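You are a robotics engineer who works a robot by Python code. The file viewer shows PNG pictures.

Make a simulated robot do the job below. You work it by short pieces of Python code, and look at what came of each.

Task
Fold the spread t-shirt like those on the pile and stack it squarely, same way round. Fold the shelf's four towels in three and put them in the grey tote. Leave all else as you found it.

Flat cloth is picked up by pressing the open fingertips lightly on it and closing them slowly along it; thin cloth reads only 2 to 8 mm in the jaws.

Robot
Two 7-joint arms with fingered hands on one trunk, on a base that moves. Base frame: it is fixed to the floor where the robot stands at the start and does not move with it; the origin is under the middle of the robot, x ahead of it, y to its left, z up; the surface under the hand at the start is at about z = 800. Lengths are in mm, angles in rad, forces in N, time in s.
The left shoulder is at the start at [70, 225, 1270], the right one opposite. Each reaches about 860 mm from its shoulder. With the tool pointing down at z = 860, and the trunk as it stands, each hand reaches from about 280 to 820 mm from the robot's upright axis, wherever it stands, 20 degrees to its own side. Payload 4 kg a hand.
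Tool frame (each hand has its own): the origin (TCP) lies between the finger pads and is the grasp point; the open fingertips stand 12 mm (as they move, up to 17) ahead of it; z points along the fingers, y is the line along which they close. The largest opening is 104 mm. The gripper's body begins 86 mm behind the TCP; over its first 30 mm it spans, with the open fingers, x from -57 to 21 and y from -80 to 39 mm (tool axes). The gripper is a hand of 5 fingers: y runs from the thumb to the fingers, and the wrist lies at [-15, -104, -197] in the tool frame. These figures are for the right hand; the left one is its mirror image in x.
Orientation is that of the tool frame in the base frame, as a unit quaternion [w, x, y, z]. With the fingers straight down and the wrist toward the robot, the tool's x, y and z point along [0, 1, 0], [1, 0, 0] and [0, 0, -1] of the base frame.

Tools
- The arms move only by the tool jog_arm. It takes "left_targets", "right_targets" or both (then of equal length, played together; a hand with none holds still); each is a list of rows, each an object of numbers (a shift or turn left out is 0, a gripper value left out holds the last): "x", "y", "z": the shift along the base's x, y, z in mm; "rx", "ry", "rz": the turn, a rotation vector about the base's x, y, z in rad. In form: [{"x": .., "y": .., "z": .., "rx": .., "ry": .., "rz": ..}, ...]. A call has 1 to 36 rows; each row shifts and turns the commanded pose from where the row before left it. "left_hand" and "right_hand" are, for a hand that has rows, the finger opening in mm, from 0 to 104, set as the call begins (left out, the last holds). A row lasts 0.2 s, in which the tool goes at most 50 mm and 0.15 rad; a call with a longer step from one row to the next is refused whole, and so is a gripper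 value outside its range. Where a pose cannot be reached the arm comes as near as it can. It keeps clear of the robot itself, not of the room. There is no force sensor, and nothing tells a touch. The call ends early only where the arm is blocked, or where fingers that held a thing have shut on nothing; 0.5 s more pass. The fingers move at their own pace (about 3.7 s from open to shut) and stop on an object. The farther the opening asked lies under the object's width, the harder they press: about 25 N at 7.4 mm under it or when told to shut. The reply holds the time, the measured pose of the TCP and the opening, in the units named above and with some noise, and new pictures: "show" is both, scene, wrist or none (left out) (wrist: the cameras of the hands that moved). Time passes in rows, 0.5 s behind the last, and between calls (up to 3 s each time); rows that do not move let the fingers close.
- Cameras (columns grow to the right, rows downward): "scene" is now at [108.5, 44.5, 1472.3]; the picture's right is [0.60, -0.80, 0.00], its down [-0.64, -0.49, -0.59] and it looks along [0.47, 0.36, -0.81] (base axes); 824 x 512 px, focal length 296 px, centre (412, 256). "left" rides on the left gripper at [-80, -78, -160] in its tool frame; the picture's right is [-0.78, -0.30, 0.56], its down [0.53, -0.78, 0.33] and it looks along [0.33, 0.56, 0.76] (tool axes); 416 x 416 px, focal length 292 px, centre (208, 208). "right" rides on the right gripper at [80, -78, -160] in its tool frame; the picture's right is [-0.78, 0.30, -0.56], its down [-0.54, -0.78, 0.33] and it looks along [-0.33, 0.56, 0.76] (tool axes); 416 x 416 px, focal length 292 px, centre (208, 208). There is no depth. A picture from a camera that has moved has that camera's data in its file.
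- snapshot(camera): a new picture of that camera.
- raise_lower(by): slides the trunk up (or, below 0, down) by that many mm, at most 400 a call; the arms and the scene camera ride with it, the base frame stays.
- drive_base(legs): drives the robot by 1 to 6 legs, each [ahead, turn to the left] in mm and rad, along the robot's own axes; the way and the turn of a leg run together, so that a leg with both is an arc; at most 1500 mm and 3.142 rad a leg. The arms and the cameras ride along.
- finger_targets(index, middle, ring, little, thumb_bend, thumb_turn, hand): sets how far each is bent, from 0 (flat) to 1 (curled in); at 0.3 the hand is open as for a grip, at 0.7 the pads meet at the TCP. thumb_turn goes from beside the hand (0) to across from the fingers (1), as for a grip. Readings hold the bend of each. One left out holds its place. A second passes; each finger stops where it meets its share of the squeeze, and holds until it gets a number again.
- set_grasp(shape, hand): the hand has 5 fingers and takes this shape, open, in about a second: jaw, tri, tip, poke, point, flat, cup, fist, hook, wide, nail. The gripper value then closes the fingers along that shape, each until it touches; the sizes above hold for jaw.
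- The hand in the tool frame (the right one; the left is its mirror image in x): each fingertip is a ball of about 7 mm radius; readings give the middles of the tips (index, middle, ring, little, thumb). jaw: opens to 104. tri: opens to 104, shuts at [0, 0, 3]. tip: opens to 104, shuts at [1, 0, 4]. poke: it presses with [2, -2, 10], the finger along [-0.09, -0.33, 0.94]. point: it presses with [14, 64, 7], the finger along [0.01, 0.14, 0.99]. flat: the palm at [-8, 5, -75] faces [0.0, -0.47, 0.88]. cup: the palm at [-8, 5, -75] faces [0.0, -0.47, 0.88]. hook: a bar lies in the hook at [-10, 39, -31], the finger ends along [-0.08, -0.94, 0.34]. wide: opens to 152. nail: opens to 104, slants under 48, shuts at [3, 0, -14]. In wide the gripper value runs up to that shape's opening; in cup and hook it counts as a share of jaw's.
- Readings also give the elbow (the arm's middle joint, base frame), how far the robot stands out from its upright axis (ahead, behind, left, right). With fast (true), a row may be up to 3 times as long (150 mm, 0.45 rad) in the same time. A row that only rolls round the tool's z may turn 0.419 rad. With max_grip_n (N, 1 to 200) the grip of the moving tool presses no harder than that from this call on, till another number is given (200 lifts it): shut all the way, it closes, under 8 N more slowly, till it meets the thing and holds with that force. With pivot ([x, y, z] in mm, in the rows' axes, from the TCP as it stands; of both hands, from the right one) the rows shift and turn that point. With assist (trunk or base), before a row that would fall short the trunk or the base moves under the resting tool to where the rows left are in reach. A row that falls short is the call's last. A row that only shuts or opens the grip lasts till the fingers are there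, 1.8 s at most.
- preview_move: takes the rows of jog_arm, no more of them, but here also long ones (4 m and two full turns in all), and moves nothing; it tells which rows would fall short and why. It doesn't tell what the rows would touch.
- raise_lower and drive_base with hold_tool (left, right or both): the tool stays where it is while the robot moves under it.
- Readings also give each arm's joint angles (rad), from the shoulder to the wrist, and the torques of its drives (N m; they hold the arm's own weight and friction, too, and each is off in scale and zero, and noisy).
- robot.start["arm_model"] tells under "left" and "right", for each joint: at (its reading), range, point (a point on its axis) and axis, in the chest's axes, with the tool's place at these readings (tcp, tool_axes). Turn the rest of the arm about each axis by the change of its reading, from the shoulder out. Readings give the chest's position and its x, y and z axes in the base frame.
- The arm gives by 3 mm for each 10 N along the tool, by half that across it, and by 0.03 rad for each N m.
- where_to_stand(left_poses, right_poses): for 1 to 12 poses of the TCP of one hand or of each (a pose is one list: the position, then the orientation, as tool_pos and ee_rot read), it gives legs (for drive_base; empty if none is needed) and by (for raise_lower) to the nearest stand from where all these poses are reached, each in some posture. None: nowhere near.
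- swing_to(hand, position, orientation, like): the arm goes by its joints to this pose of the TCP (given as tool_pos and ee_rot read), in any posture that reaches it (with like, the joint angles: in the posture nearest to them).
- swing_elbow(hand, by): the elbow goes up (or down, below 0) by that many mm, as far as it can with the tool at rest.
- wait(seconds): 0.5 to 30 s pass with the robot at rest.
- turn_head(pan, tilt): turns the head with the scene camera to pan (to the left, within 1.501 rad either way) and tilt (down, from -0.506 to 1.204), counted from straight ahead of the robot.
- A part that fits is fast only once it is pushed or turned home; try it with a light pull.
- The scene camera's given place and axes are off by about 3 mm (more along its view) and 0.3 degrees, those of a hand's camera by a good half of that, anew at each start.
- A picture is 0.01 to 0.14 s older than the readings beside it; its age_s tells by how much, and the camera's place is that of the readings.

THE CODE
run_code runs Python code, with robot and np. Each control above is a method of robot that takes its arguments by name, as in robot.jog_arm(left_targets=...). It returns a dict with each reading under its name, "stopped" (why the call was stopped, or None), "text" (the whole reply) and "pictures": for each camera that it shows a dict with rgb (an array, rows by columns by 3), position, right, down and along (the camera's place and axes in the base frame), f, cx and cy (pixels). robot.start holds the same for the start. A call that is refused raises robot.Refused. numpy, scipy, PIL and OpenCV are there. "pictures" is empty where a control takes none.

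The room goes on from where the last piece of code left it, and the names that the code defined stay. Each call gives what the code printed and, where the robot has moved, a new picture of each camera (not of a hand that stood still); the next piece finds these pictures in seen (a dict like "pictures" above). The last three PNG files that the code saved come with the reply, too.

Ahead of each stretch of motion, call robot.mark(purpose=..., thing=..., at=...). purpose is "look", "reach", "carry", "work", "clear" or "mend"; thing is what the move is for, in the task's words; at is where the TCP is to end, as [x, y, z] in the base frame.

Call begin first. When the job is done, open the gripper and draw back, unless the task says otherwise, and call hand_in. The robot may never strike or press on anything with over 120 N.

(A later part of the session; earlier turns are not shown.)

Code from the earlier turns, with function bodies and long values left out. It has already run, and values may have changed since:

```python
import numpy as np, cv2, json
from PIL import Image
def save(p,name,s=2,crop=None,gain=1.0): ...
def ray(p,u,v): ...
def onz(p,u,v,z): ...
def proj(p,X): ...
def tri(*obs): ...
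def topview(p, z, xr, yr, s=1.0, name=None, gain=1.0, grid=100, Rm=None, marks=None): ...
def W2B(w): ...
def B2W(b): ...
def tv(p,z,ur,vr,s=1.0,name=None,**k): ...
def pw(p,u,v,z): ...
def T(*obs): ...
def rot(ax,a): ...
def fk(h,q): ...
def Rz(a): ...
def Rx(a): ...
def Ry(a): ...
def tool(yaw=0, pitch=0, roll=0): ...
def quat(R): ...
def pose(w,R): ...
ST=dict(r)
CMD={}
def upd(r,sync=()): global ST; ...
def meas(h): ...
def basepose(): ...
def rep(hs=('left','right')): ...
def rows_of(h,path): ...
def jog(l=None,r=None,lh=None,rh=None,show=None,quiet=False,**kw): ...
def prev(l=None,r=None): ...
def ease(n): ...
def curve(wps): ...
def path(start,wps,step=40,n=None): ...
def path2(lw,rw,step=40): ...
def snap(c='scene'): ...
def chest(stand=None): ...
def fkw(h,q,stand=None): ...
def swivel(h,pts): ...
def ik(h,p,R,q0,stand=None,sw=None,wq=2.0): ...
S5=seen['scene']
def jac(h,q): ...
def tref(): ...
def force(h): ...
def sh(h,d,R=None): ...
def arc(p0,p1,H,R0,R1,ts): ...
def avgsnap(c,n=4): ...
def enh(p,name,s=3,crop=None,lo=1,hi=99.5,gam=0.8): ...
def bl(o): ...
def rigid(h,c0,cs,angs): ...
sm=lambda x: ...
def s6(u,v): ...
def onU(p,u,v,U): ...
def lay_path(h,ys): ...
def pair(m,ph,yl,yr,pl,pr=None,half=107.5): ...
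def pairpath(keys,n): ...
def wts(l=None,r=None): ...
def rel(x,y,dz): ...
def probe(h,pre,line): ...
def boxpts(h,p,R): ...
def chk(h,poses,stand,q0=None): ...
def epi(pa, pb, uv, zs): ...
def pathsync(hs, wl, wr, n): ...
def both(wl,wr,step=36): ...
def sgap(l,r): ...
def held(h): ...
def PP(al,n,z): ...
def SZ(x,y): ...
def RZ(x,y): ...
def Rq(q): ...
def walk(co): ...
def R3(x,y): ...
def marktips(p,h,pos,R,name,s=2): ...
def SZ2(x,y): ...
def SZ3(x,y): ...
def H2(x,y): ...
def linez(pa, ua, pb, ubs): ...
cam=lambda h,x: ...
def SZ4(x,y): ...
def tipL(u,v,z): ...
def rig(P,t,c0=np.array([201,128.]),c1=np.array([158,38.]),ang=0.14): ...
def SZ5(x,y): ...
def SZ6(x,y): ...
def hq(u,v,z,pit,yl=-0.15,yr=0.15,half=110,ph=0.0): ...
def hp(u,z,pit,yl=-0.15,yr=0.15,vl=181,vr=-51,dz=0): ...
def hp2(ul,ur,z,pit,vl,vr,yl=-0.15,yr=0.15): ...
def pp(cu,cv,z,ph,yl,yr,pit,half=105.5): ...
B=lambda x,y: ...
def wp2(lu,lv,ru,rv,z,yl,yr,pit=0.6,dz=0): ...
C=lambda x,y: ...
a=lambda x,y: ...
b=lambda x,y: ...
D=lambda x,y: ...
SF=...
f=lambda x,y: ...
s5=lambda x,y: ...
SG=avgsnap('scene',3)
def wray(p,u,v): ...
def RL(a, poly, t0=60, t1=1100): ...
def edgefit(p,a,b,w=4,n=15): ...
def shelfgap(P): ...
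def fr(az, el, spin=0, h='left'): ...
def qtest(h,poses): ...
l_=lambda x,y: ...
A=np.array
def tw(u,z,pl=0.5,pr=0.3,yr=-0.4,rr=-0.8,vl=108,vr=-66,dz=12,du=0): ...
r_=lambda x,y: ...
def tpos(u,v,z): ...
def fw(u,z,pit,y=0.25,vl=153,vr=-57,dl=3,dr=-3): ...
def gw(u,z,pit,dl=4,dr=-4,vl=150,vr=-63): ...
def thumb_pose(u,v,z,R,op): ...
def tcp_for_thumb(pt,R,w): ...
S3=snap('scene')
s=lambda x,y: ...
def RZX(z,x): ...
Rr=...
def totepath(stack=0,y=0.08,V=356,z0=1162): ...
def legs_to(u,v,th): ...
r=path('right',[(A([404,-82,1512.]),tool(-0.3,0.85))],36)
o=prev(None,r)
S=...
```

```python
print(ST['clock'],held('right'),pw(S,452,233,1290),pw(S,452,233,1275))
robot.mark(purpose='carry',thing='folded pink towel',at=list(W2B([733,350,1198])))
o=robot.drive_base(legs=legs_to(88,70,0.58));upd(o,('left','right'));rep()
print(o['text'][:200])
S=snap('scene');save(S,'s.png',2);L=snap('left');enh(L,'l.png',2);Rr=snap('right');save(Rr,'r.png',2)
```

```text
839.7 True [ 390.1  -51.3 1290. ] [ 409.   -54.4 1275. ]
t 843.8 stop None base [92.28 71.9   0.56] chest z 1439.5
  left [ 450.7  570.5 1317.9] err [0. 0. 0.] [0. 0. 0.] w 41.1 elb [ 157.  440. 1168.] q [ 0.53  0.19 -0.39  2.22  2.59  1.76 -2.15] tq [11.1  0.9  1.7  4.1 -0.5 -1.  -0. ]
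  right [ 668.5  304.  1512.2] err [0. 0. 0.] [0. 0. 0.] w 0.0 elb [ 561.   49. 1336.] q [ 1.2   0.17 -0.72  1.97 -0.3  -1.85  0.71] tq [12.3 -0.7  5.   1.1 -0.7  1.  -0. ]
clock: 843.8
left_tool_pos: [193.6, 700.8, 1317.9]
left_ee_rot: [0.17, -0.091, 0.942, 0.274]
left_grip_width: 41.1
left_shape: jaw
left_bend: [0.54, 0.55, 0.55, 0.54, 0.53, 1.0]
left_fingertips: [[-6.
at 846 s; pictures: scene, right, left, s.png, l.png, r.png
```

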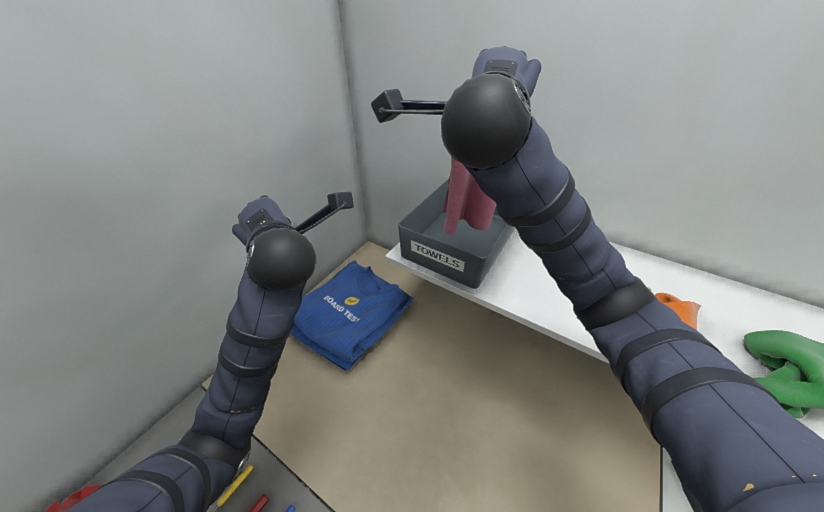

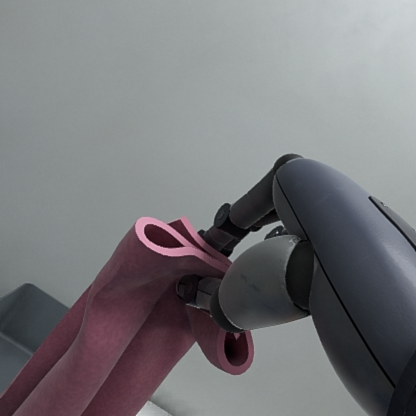

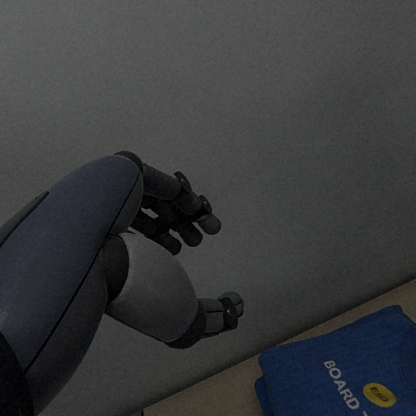

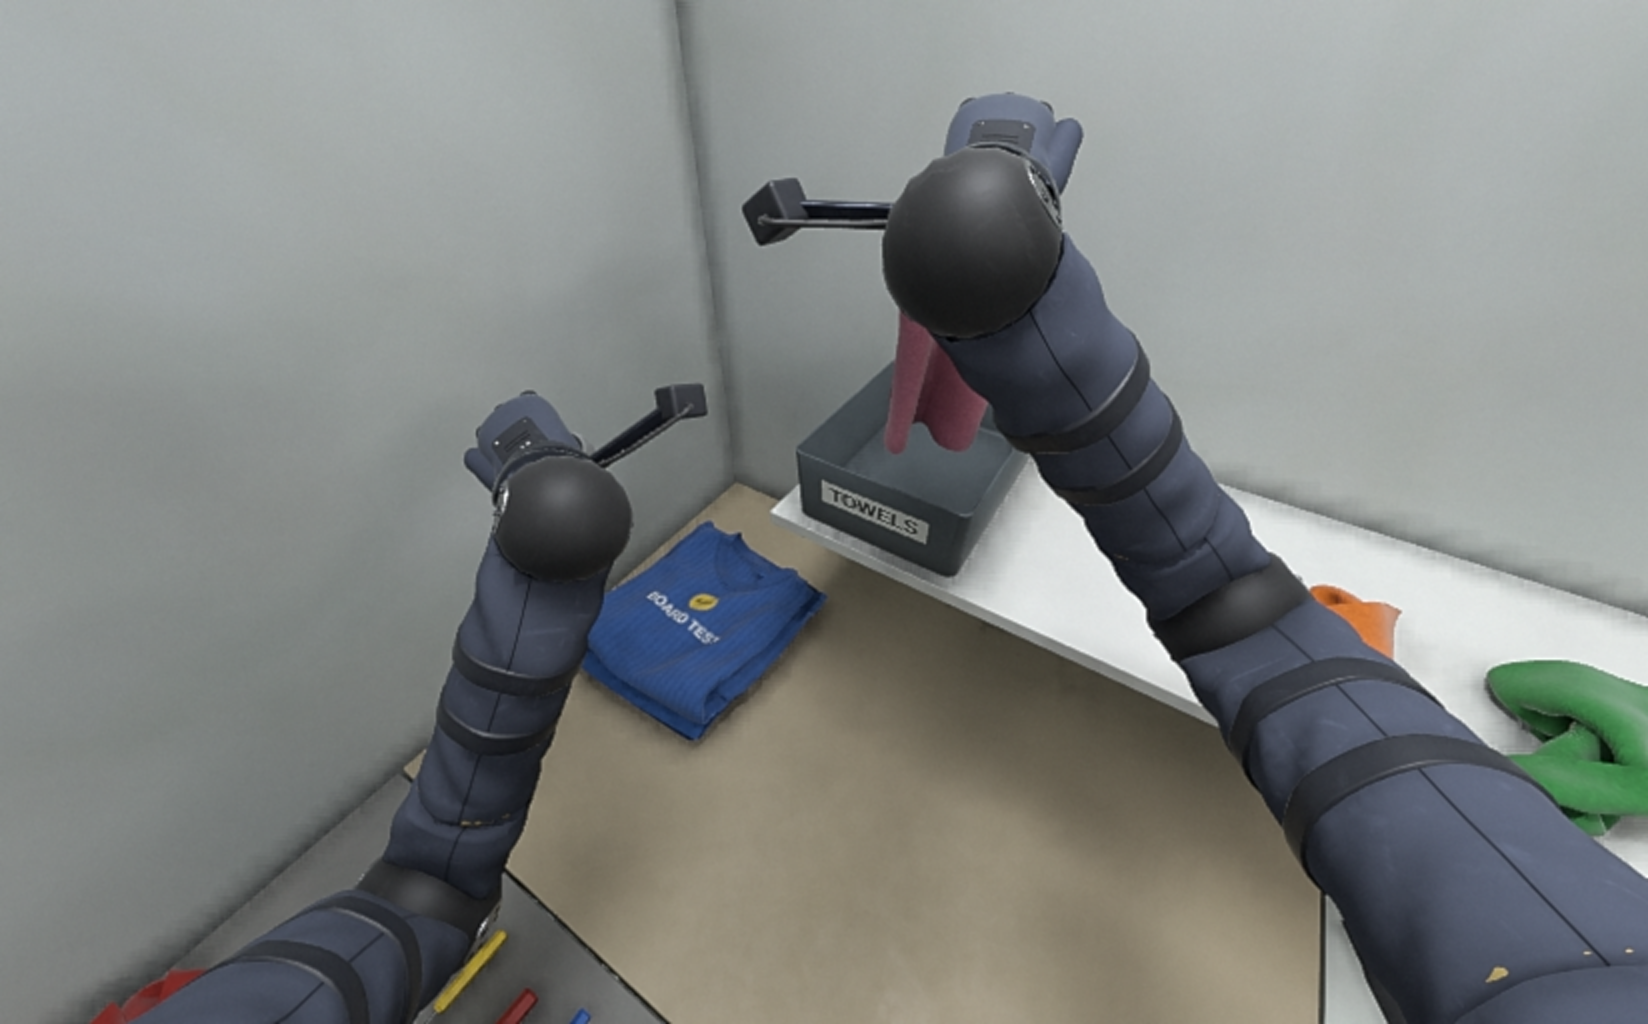

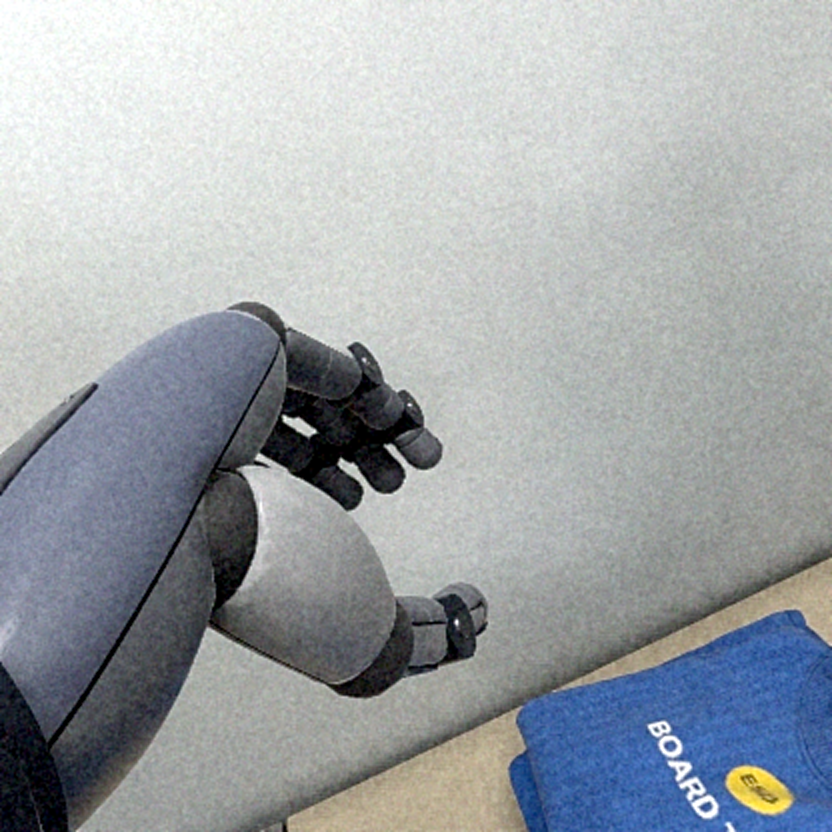

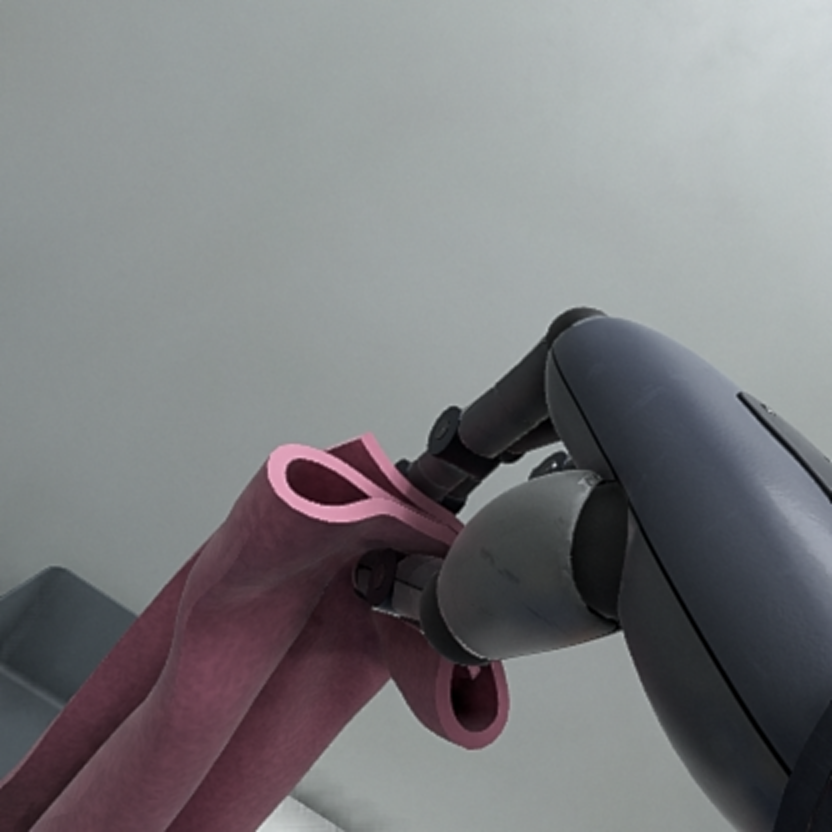

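```python
print(pw(S,399,225,1253),pw(S,485.5,257.5,1253),pw(Rr,27,283,1253))
print('tail',pw(S,448,227,1280),pw(S,478,226,1280))
y=0.1
r=path('right',[(A([800,335,1505.]),tool(0.18,0.85)),(A([895,352,1465.]),tool(y,0.8)),(A([918,356,1408.]),tool(y,0.75))],30)
o=prev(None,r)
if 'every row' in o['text']:
    jog(None,r)
    robot.wait(seconds=1)
    S=snap('scene');save(S,'s.png',5,(360,110,580,310));Rr=snap('right');save(Rr,'r.png',2,gain=1.3)
```

```text
[ 646.5  453.3 1253. ] [ 650.   247.3 1253. ] [ 933.8  459.7 1253. ]
tail [ 666.3  342.  1280. ] [ 703.1  290.4 1280. ]
every row is in reach
right fingertips at the last pose, as now bent (base frame): [[709.0, 691.0, 1407.0], [717.0, 680.0, 1407.0], [721.0, 659.0, 1408.0], [748.0, 656.0, 1445.0], [701.0, 680.0, 1395.0]]
t 850.8 stop None base [92.28 71.9   0.56] chest z 1439.1
  right [ 917.5  354.4 1407.6] err [-0.5 -1.6 -0.4] [ 0.003 -0.001  0.001] w 0.0 elb [ 560.   71. 1366.] q [ 1.3   0.11 -0.7   0.92 -0.34 -1.12  0.99] tq [16.1 -0.9  4.2  3.8 -0.8  0.9 -0.1]
at 852 s; pictures: scene, right, s.png, r.png
```

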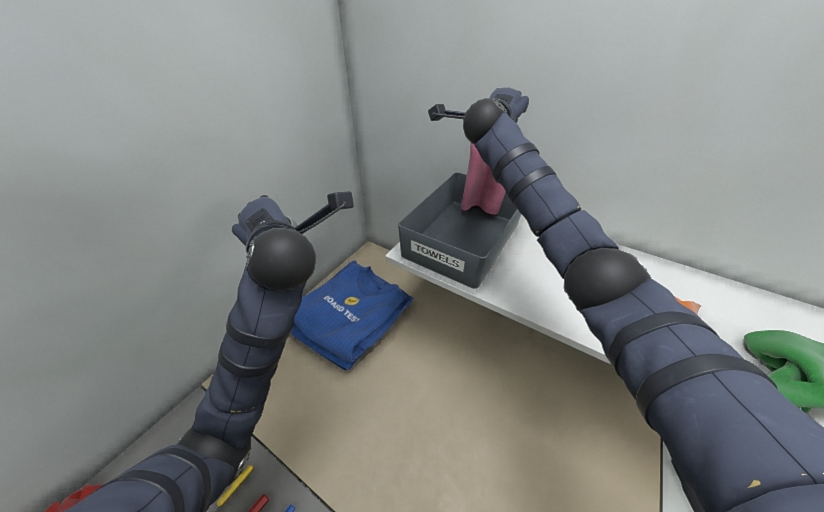

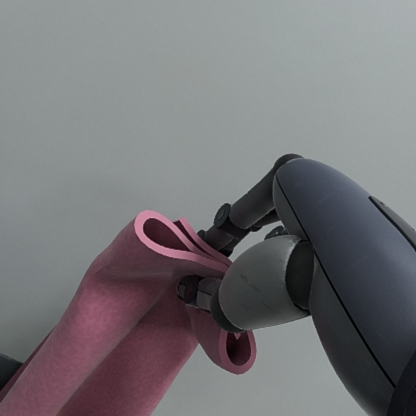

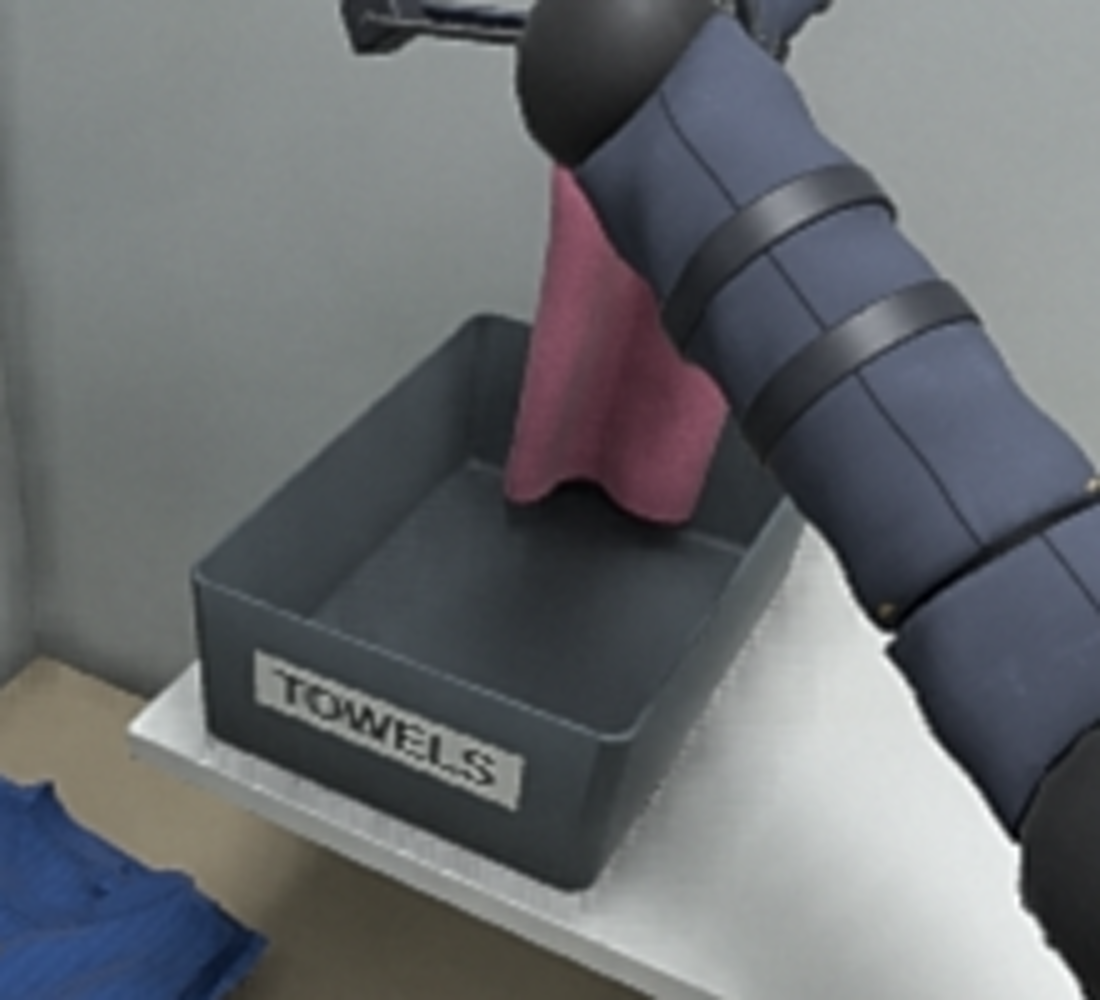

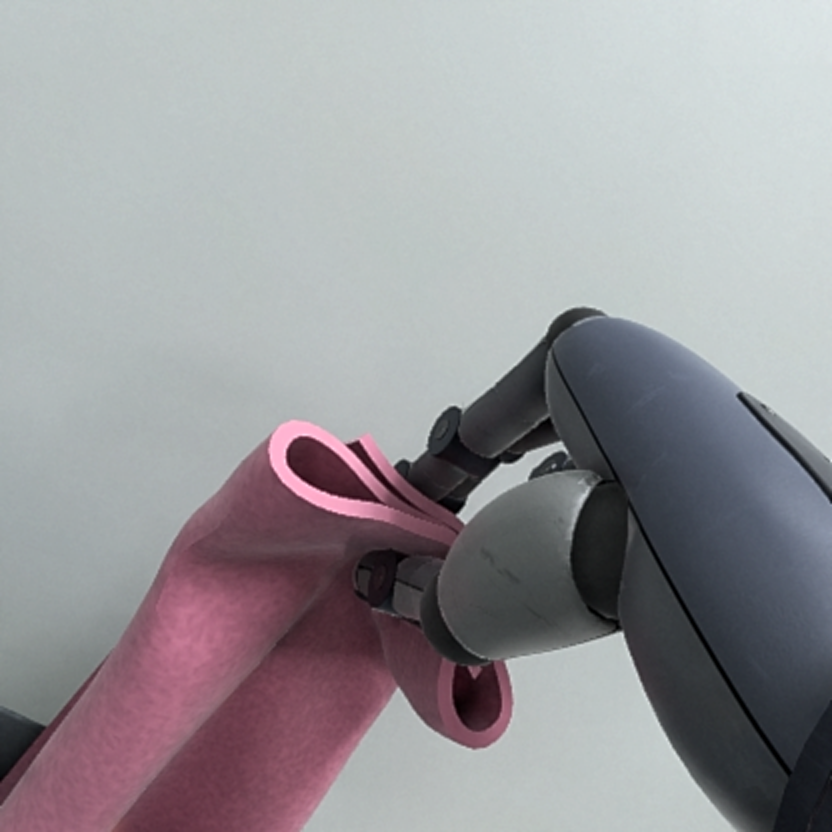

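```python
print('far rim',pw(S,456,173,1253),'far floor',pw(S,454,202.5,1162),pw(S,509,220,1162))
print('tail',pw(S,463,210,1180),pw(S,496,214,1180))
y=0.08
wps=[(A([905,357,1380.]),tool(y,0.68)),(A([872,356,1358.]),tool(y,0.56)),(A([826,354,1328.]),tool(y,0.42)),(A([783,352,1282.]),tool(y,0.27)),(A([752,351,1238.]),tool(y,0.12))]
r=path('right',wps,24)
o=prev(None,r)
if 'every row' in o['text']:
    jog(None,r)
    S=snap('scene');save(S,'s.png',5,(360,110,580,310));Rr=snap('right');save(Rr,'r.png',2,gain=1.3)
```

```text
far rim [ 937.5  454.4 1253. ] far floor [ 928.1  446.3 1162. ] [ 930.1  274.8 1162. ]
tail [ 880.6  396.2 1180. ] [ 912.  310. 1180.]
every row is in reach
right fingertips at the last pose, as now bent (base frame): [[557.0, 621.0, 1235.0], [564.0, 610.0, 1234.0], [569.0, 590.0, 1238.0], [612.0, 594.0, 1255.0], [544.0, 609.0, 1233.0]]
t 854.7 stop None base [92.28 71.9   0.56] chest z 1438.7
  right [ 752.4  349.8 1238.4] err [ 0.4 -1.2  0.4] [-0.     0.001  0.   ] w 0.0 elb [ 520.   72. 1277.] q [ 1.01  0.04 -0.58  1.28 -0.09 -1.69  0.9 ] tq [13.8 -1.5  3.4  3.6 -0.6  0.6 -0.1]
at 855 s; pictures: scene, right, s.png, r.png
```

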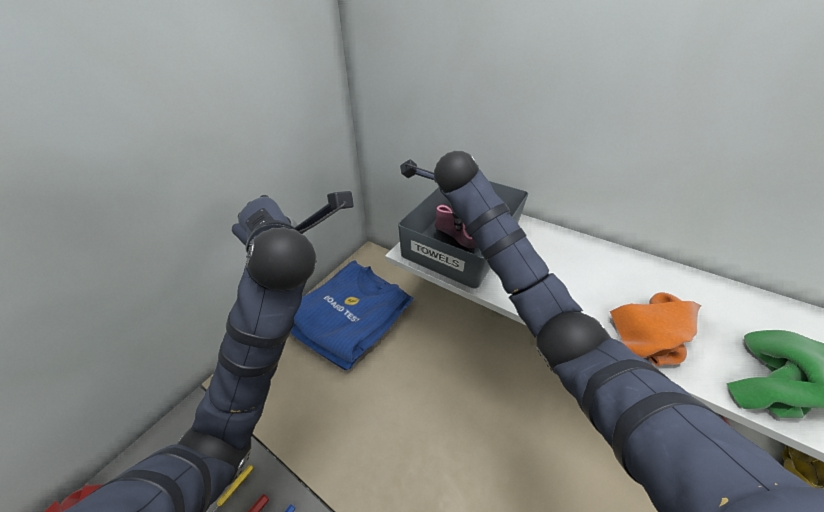

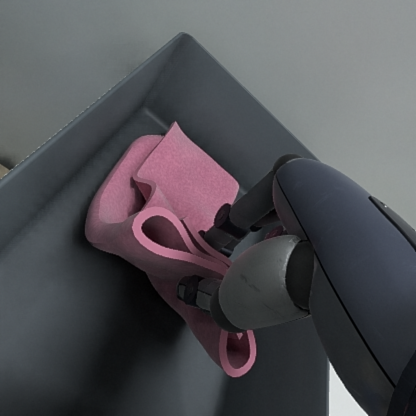

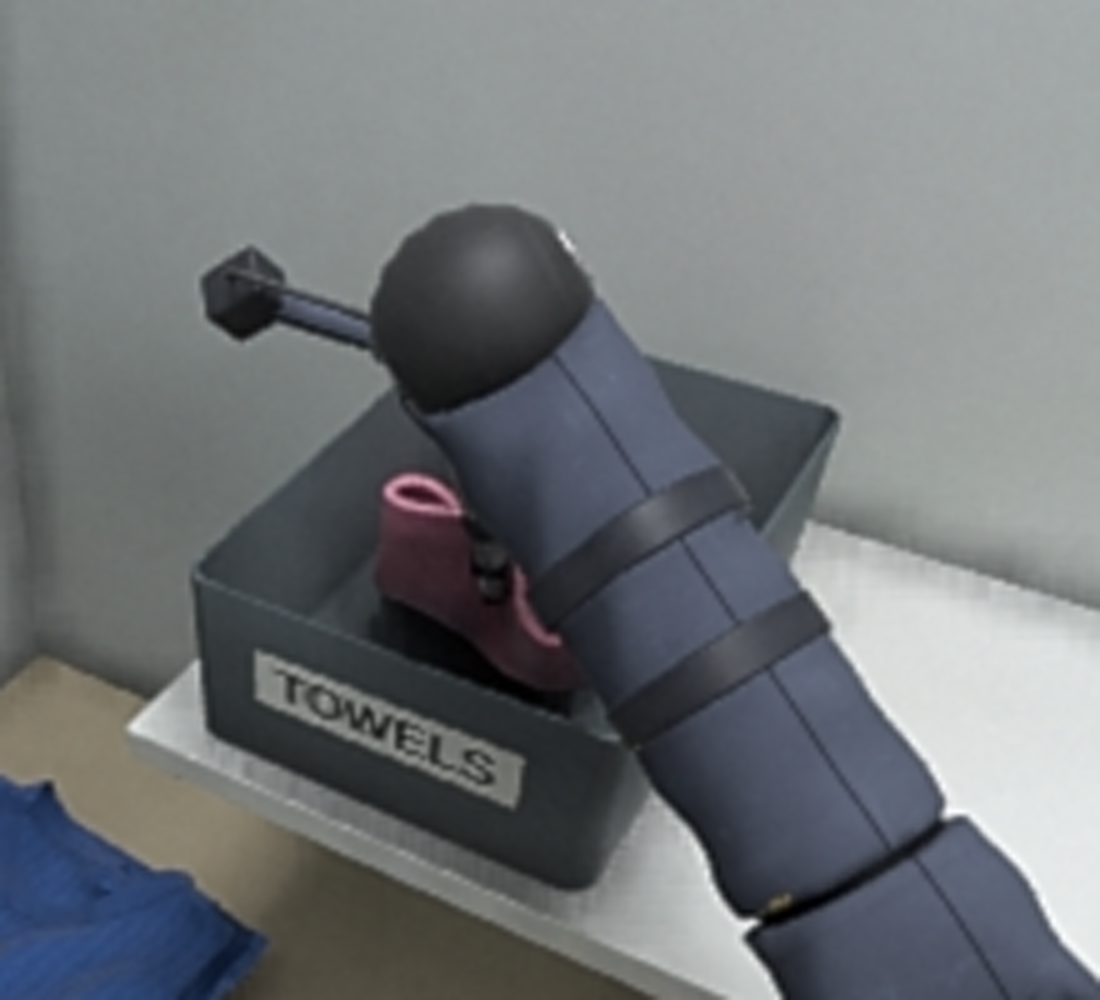

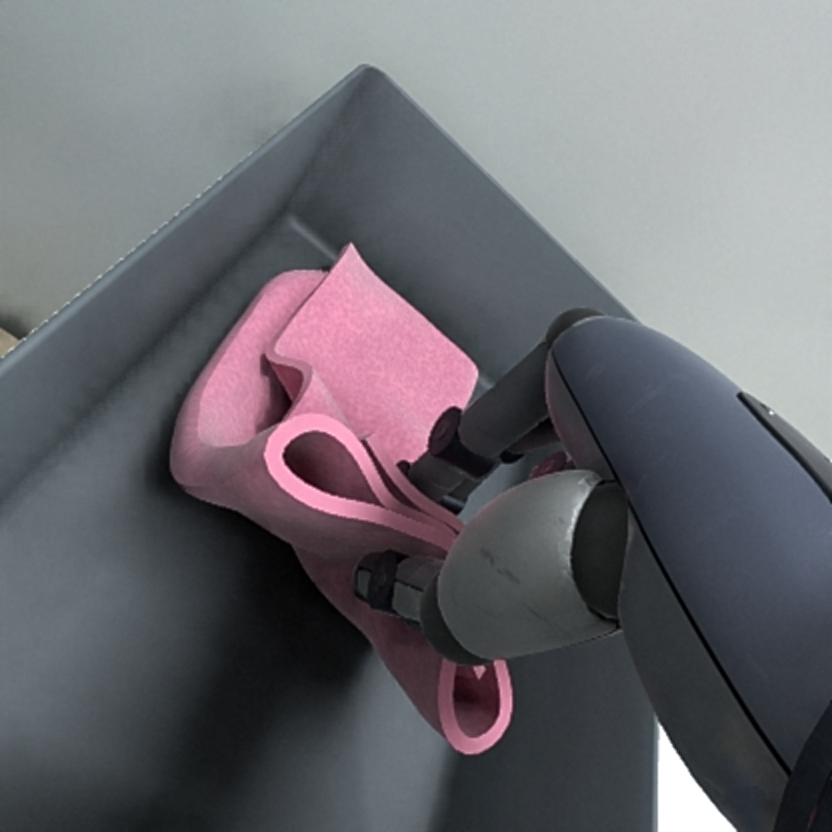

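```python
for nm,uv,z in [('outer',(175,121),1188),('f1 tail',(145,135),1178),('f2 tail',(238,185),1180),('floor corner',(145,107),1162),('rim corner',(183,32),1253),('f1 bend',(86,230),1175)]:
    print(nm,pw(Rr,*uv,z))
print('near rim',pw(S,399.5,225,1253),pw(S,484,257.5,1253))
```

```text
outer [ 915.8  416.3 1188. ]
f1 tail [ 879.   431.3 1178. ]
f2 tail [ 911.6  313.7 1180. ]
floor corner [ 933.4  451.7 1162. ]
rim corner [ 943.3  461.5 1253. ]
f1 bend [ 758.6  420.3 1175. ]
near rim [ 646.   452.3 1253. ] [ 647.4  250.2 1253. ]
at 855 s; pictures: none, as the robot has not moved
```

```python
r=path('right',[(A([738,350,1210.]),tool(0.04,0.03))],14)
jog(None,r,quiet=True)
robot.mark(purpose='clear',thing='folded pink towel',at=list(W2B([760,335,1330])))
jog(None,[CMD['right']],rh=34,quiet=True)
r=path('right',[(A([738,350,1262.]),tool(0.04,0.05)),(A([760,335,1330.]),tool(0.1,0.2))],26)
o=prev(None,r)
if 'every row' in o['text']:
    jog(None,r)
    S=snap('scene');save(S,'s.png',5,(360,110,580,310));Rr=snap('right');save(Rr,'r.png',2,gain=1.3)
```

```text
every row is in reach
right fingertips at the last pose, as now bent (base frame): [[590.0, 620.0, 1331.0], [598.0, 605.0, 1332.0], [605.0, 589.0, 1335.0], [613.0, 577.0, 1348.0], [550.0, 591.0, 1322.0]]
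t 859.0 stop None base [92.28 71.9   0.56] chest z 1440.3
  right [ 760.4  333.6 1330.4] err [ 0.4 -1.4  0.4] [-0.     0.004 -0.004] w 35.7 elb [ 540.   73. 1314.] q [ 1.13  0.06 -0.56  1.36 -0.07 -1.79  0.81] tq [14.7 -0.9  4.2  3.4 -0.5  0.7 -0.1]
at 859 s; pictures: scene, right, s.png, r.png
```

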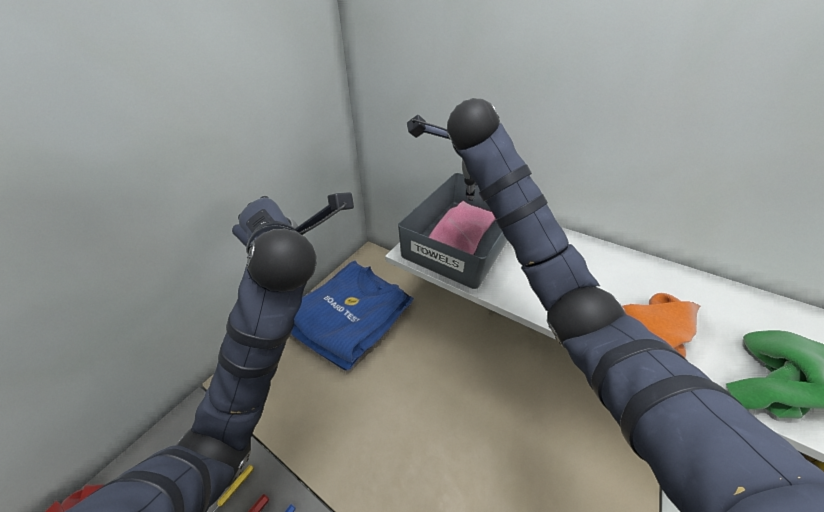

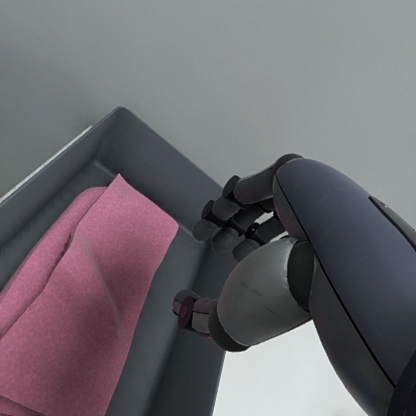

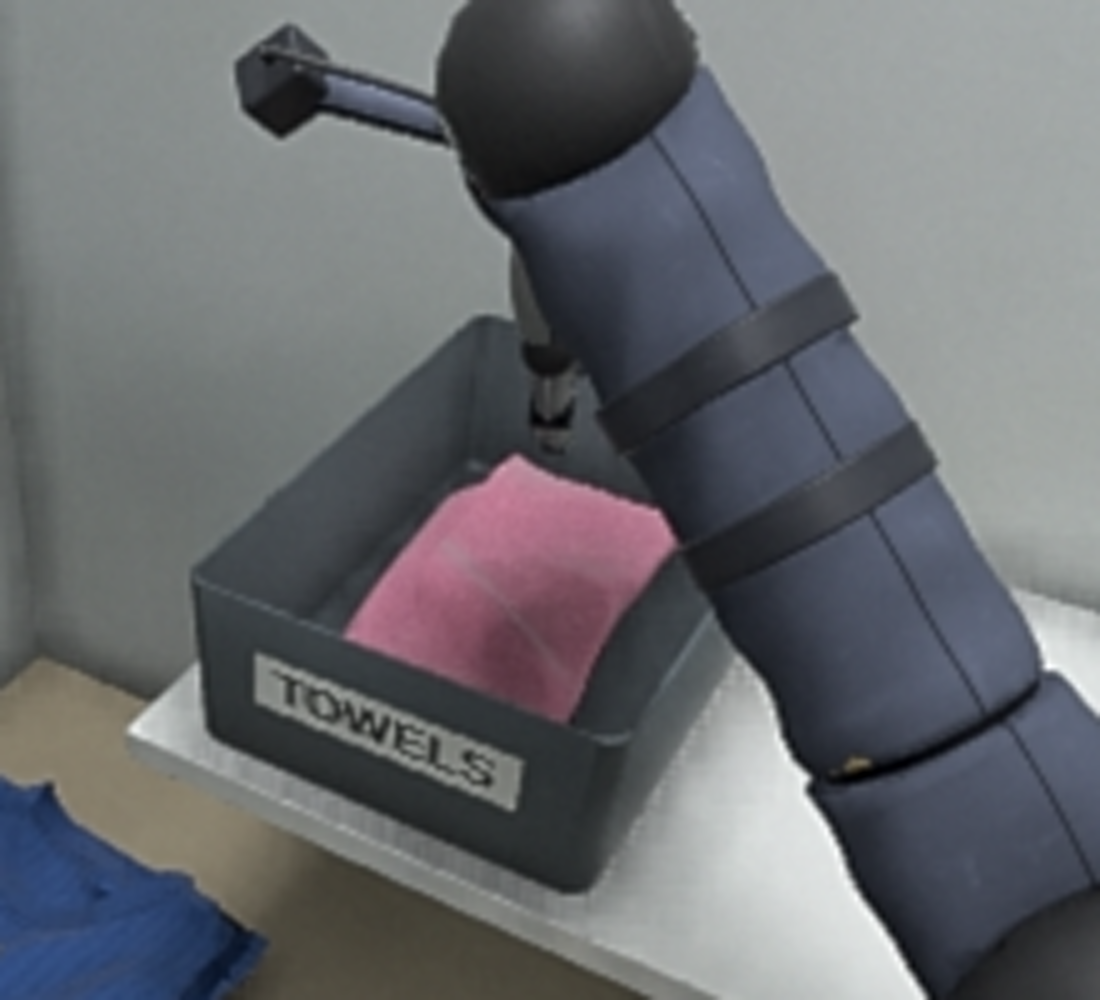

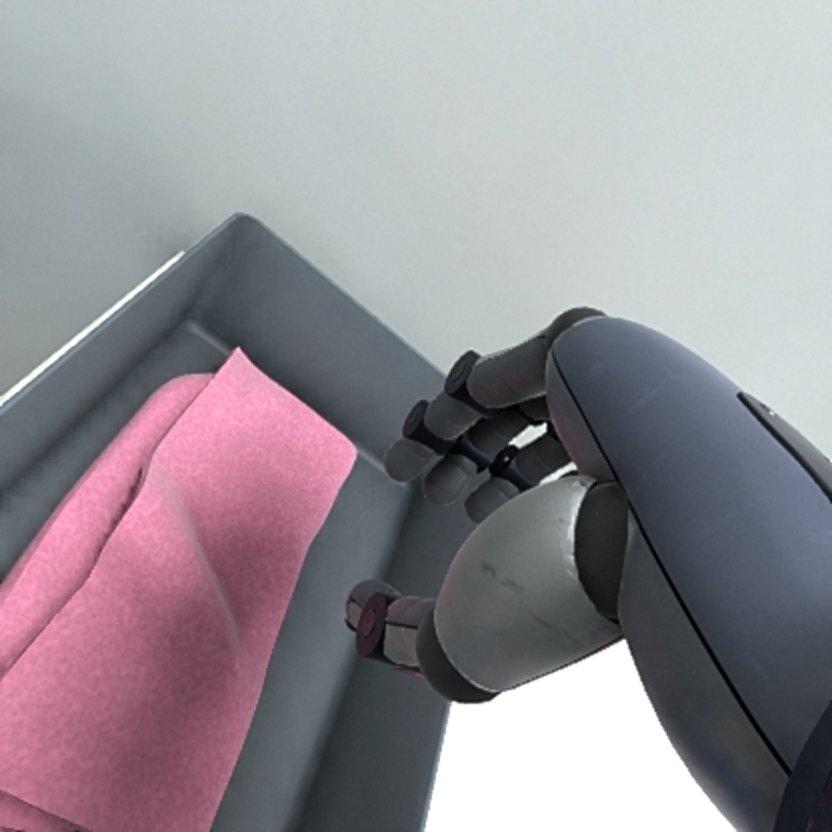

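```python
Rr=avgsnap('right',3);RP=Rr
tv(Rr,1183,(620,970),(220,490),2.5,'t.png',gain=1.2)
S=avgsnap('scene',4);SA=S
save(S,'s.png',6,(600,275,824,435))
tv(S,1215,(600,960),(-450,50),2.2,'o.png')
```

```text
at 859 s; pictures: t.png, s.png, o.png
```

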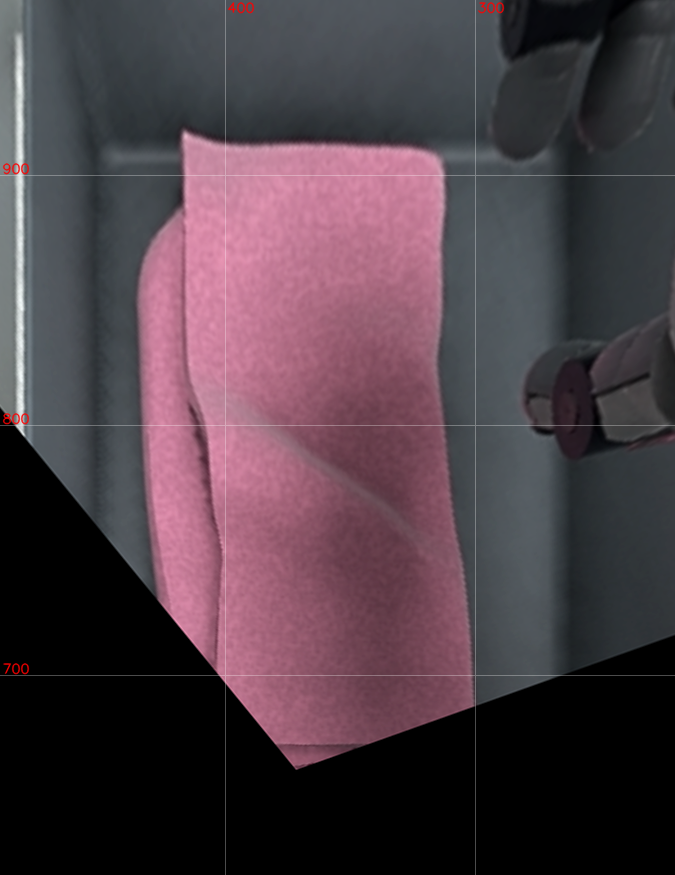

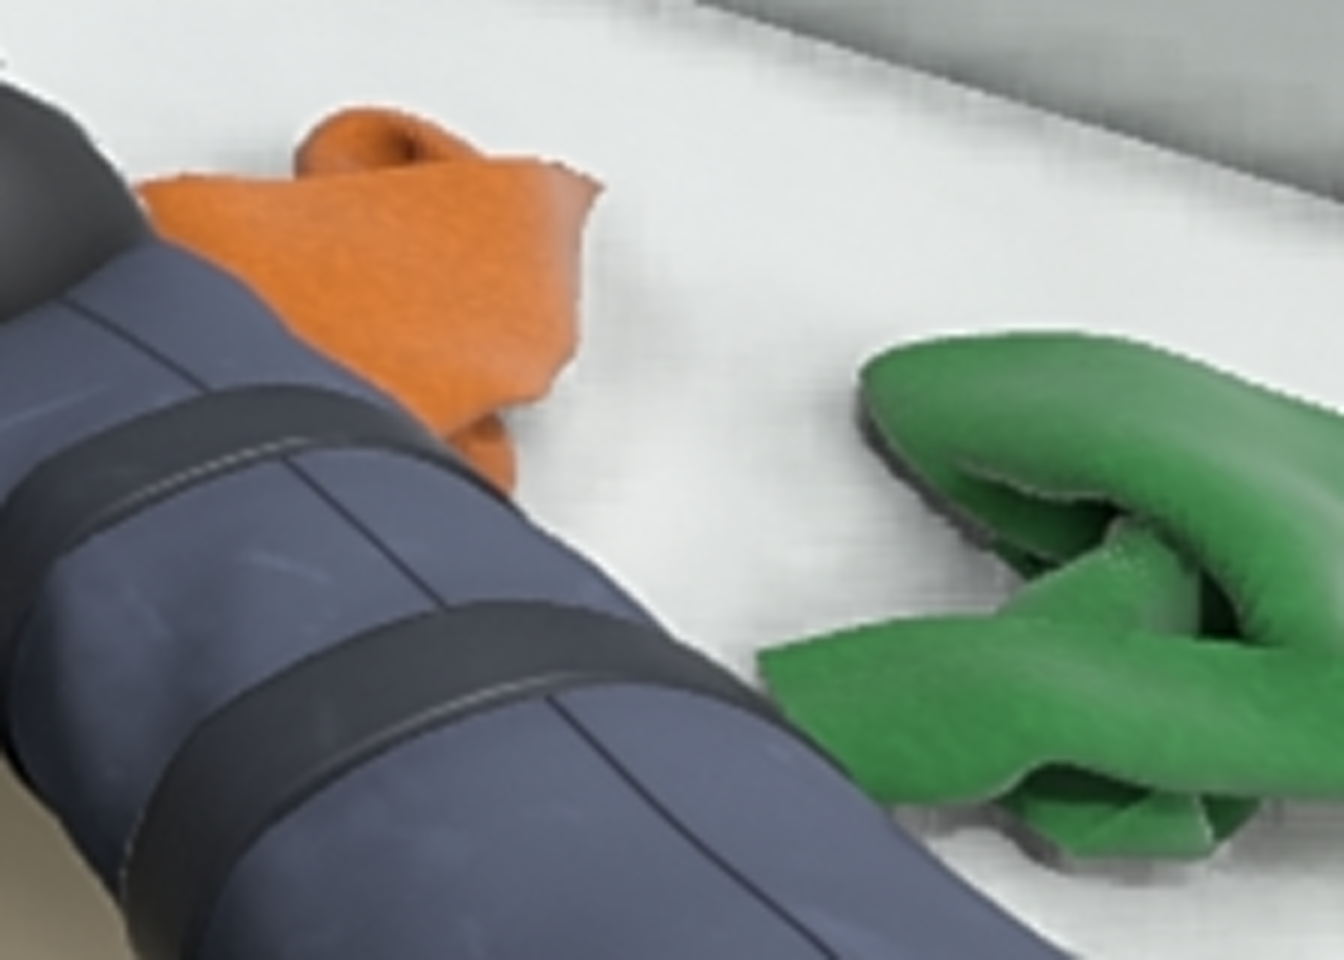

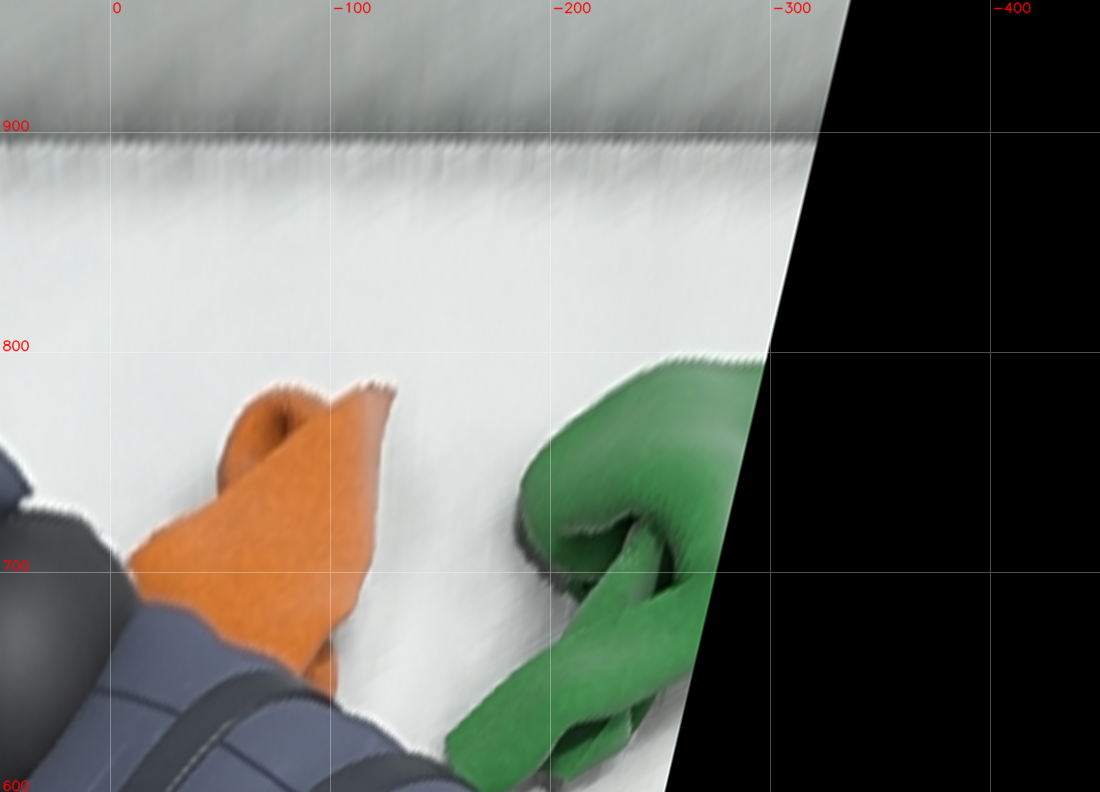

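```python
def crop_at(p,X,half,s,lo=1,hi=99.5,gam=0.8):
    u,v=proj(p,W2B(X));u=int(round(u));v=int(round(v));H,W=p['rgb'].shape[:2]
    x0=max(0,min(W-2*half,u-half));y0=max(0,min(H-2*half,v-half))
    im=p['rgb'][y0:y0+2*half,x0:x0+2*half].astype(float)
    a,b=np.percentile(im,lo),np.percentile(im,hi);im=(np.clip((im-a)/(b-a),0,1)**gam*255).astype(np.uint8)
    im=cv2.resize(im,None,fx=s,fy=s,interpolation=cv2.INTER_CUBIC)
    st=10 if half<=60 else 20
    for x in range((x0//st+1)*st,x0+2*half,st):
        cv2.line(im,(int((x-x0+0.5)*s),0),(int((x-x0+0.5)*s),8),(0,0,255),1)
        if x%(2*st)==0: cv2.putText(im,str(x),(int((x-x0)*s)-12,22),cv2.FONT_HERSHEY_SIMPLEX,0.45,(0,0,255),1)
    for y in range((y0//st+1)*st,y0+2*half,st):
        cv2.line(im,(0,int((y-y0+0.5)*s)),(8,int((y-y0+0.5)*s)),(0,0,255),1)
        if y%(2*st)==0: cv2.putText(im,str(y),(10,int((y-y0+0.5)*s)+4),cv2.FONT_HERSHEY_SIMPLEX,0.45,(0,0,255),1)
    return im,(x0,y0)
def multi(ps,X,half,s,name):
    ims=[]
    for p in ps:
        im,o_=crop_at(p,X,half,s);ims.append(im);print(o_,B2W(p['position']).round())
    Image.fromarray(np.hstack(ims)).save(name)
multi([S5,SF,SG],[720,-70,1210],50,6,'m.png')
multi([S3,SA],[720,-70,1210],50,8,'m2.png')
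```

```text
(427, 67) [ 120.   10. 1581.]
(398, 147) [  35.   25. 1633.]
(405, 179) [ 176.   26. 1633.]
(402, 59) [ -72.   24. 1445.]
(611, 267) [ 209.  142. 1657.]
at 859 s; pictures: m.png, m2.png
```

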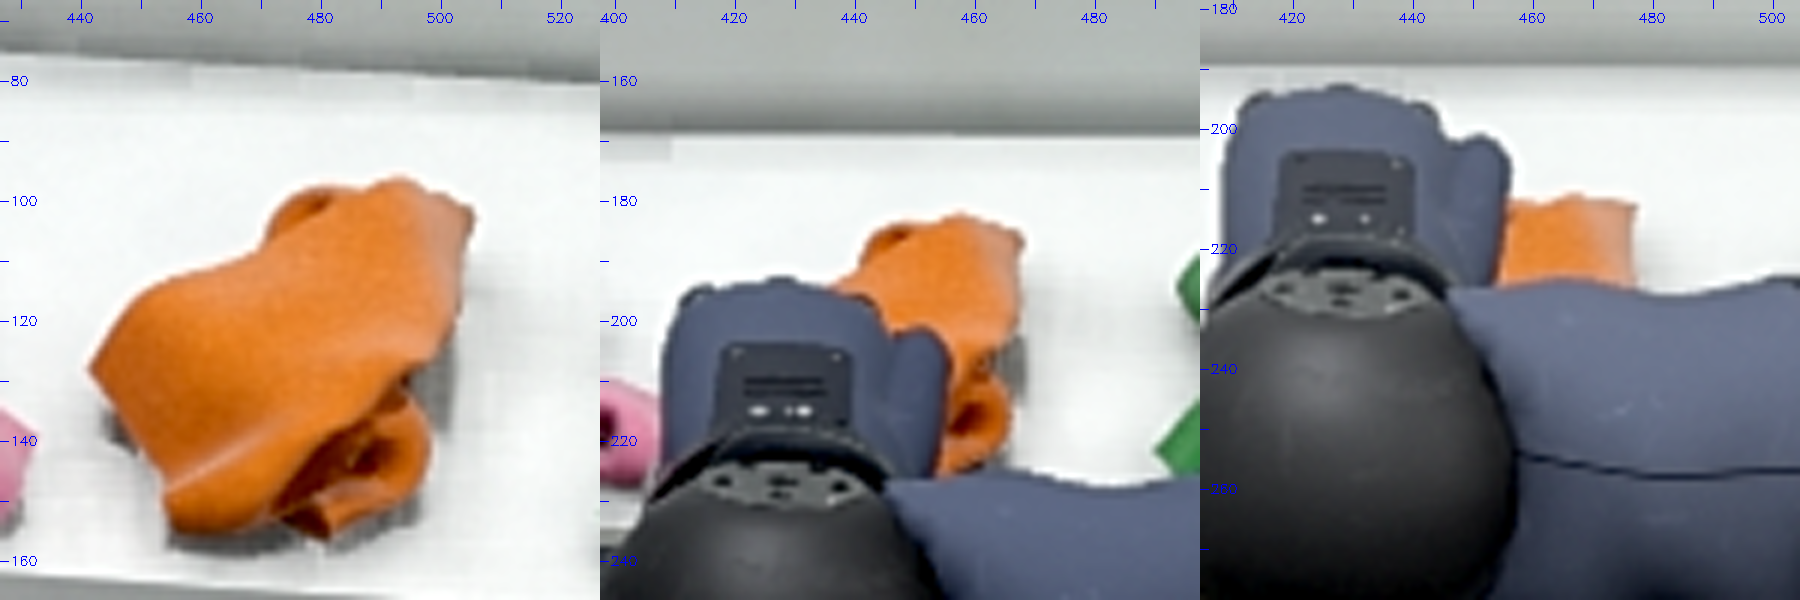

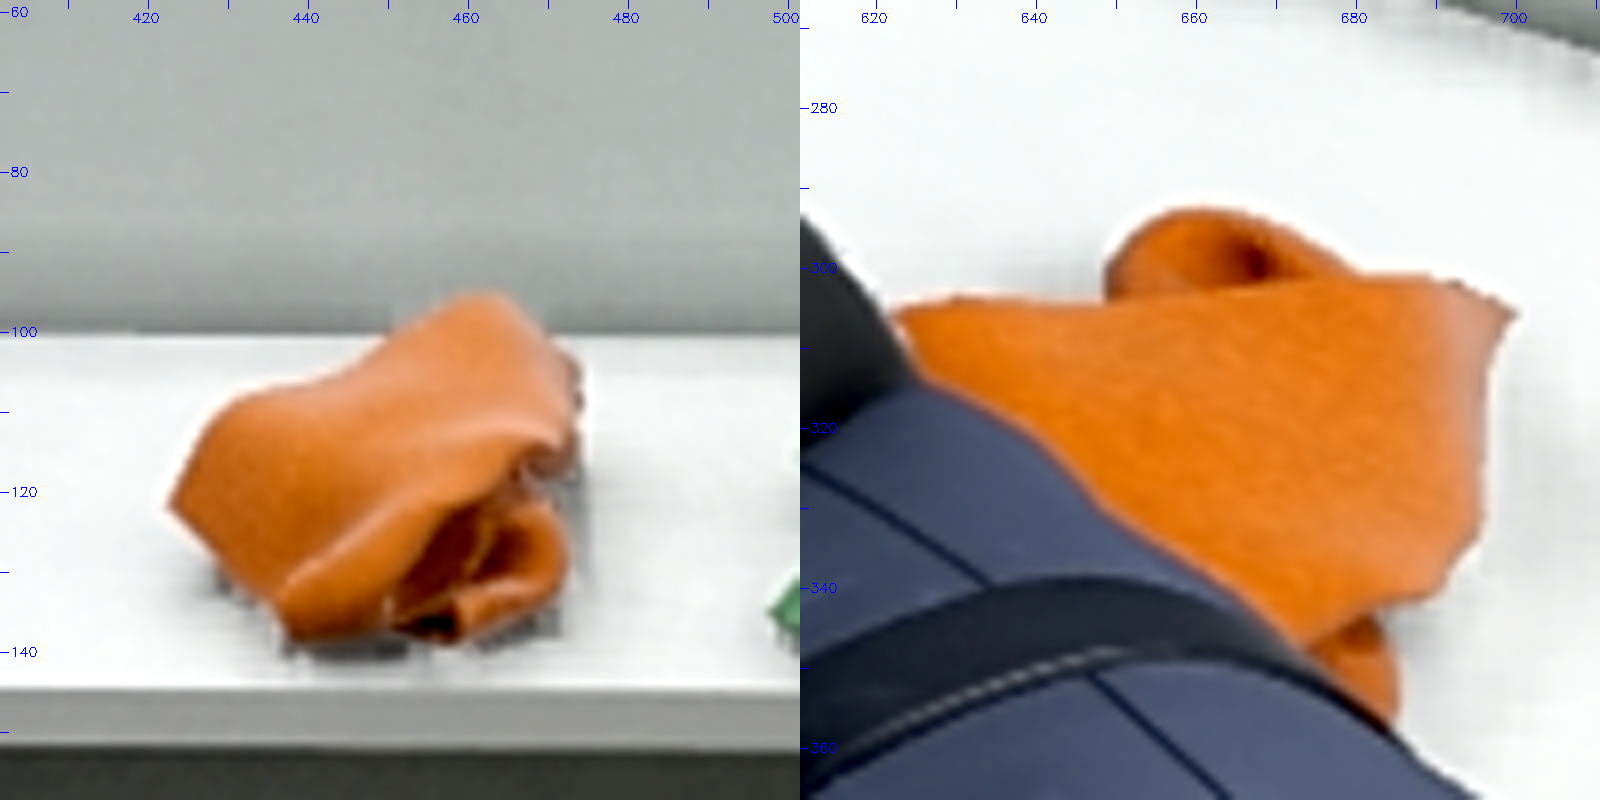

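```python
print('tip',T((S5,441.5,128),(S3,422.5,121.5),(SA,610.5,312.5)))
farS5=[(S5,*q) for q in [(441.5,128),(446,120),(451,114.5),(457,112),(464,110.5),(470,107.5),(478,103),(486,98.5),(493,96)]]
for q in [(622,305.5),(631,303.5),(645,304),(660,303),(675,301),(688,301)]: print('far edge',RL((SA,*q),farS5,400,900))
nearS5=[(S5,*q) for q in [(441.5,128),(447,137),(453.5,147),(454,153)]]
for q in [(428,126.5),(435.5,133.5)]: print('near edge',RL((S3,*q),nearS5,500,1000))
print('far bulge',T((S5,451,114.5),(S3,430,109),(SA,622,305.5)))
```

```text
tip (array([ 706.7,    3.1, 1186.4]), [1.2, 1.6, 1.7])
far edge (array([ 712.,   -8., 1209.]), 0.0)
far edge (array([ 719.,  -20., 1216.]), 0.0)
far edge (array([ 730.,  -42., 1217.]), 0.0)
far edge (array([ 738.,  -61., 1225.]), 0.0)
far edge (array([ 750.,  -81., 1231.]), 0.0)
far edge (array([ 757.,  -99., 1236.]), 0.0)
near edge (array([ 691.,   -9., 1178.]), 0.0)
near edge (array([ 644.,  -26., 1179.]), 0.0)
far bulge (array([ 713.4,  -11.9, 1212.3]), [3.6, 1.9, 5.1])
at 859 s; pictures: none, as the robot has not moved
```

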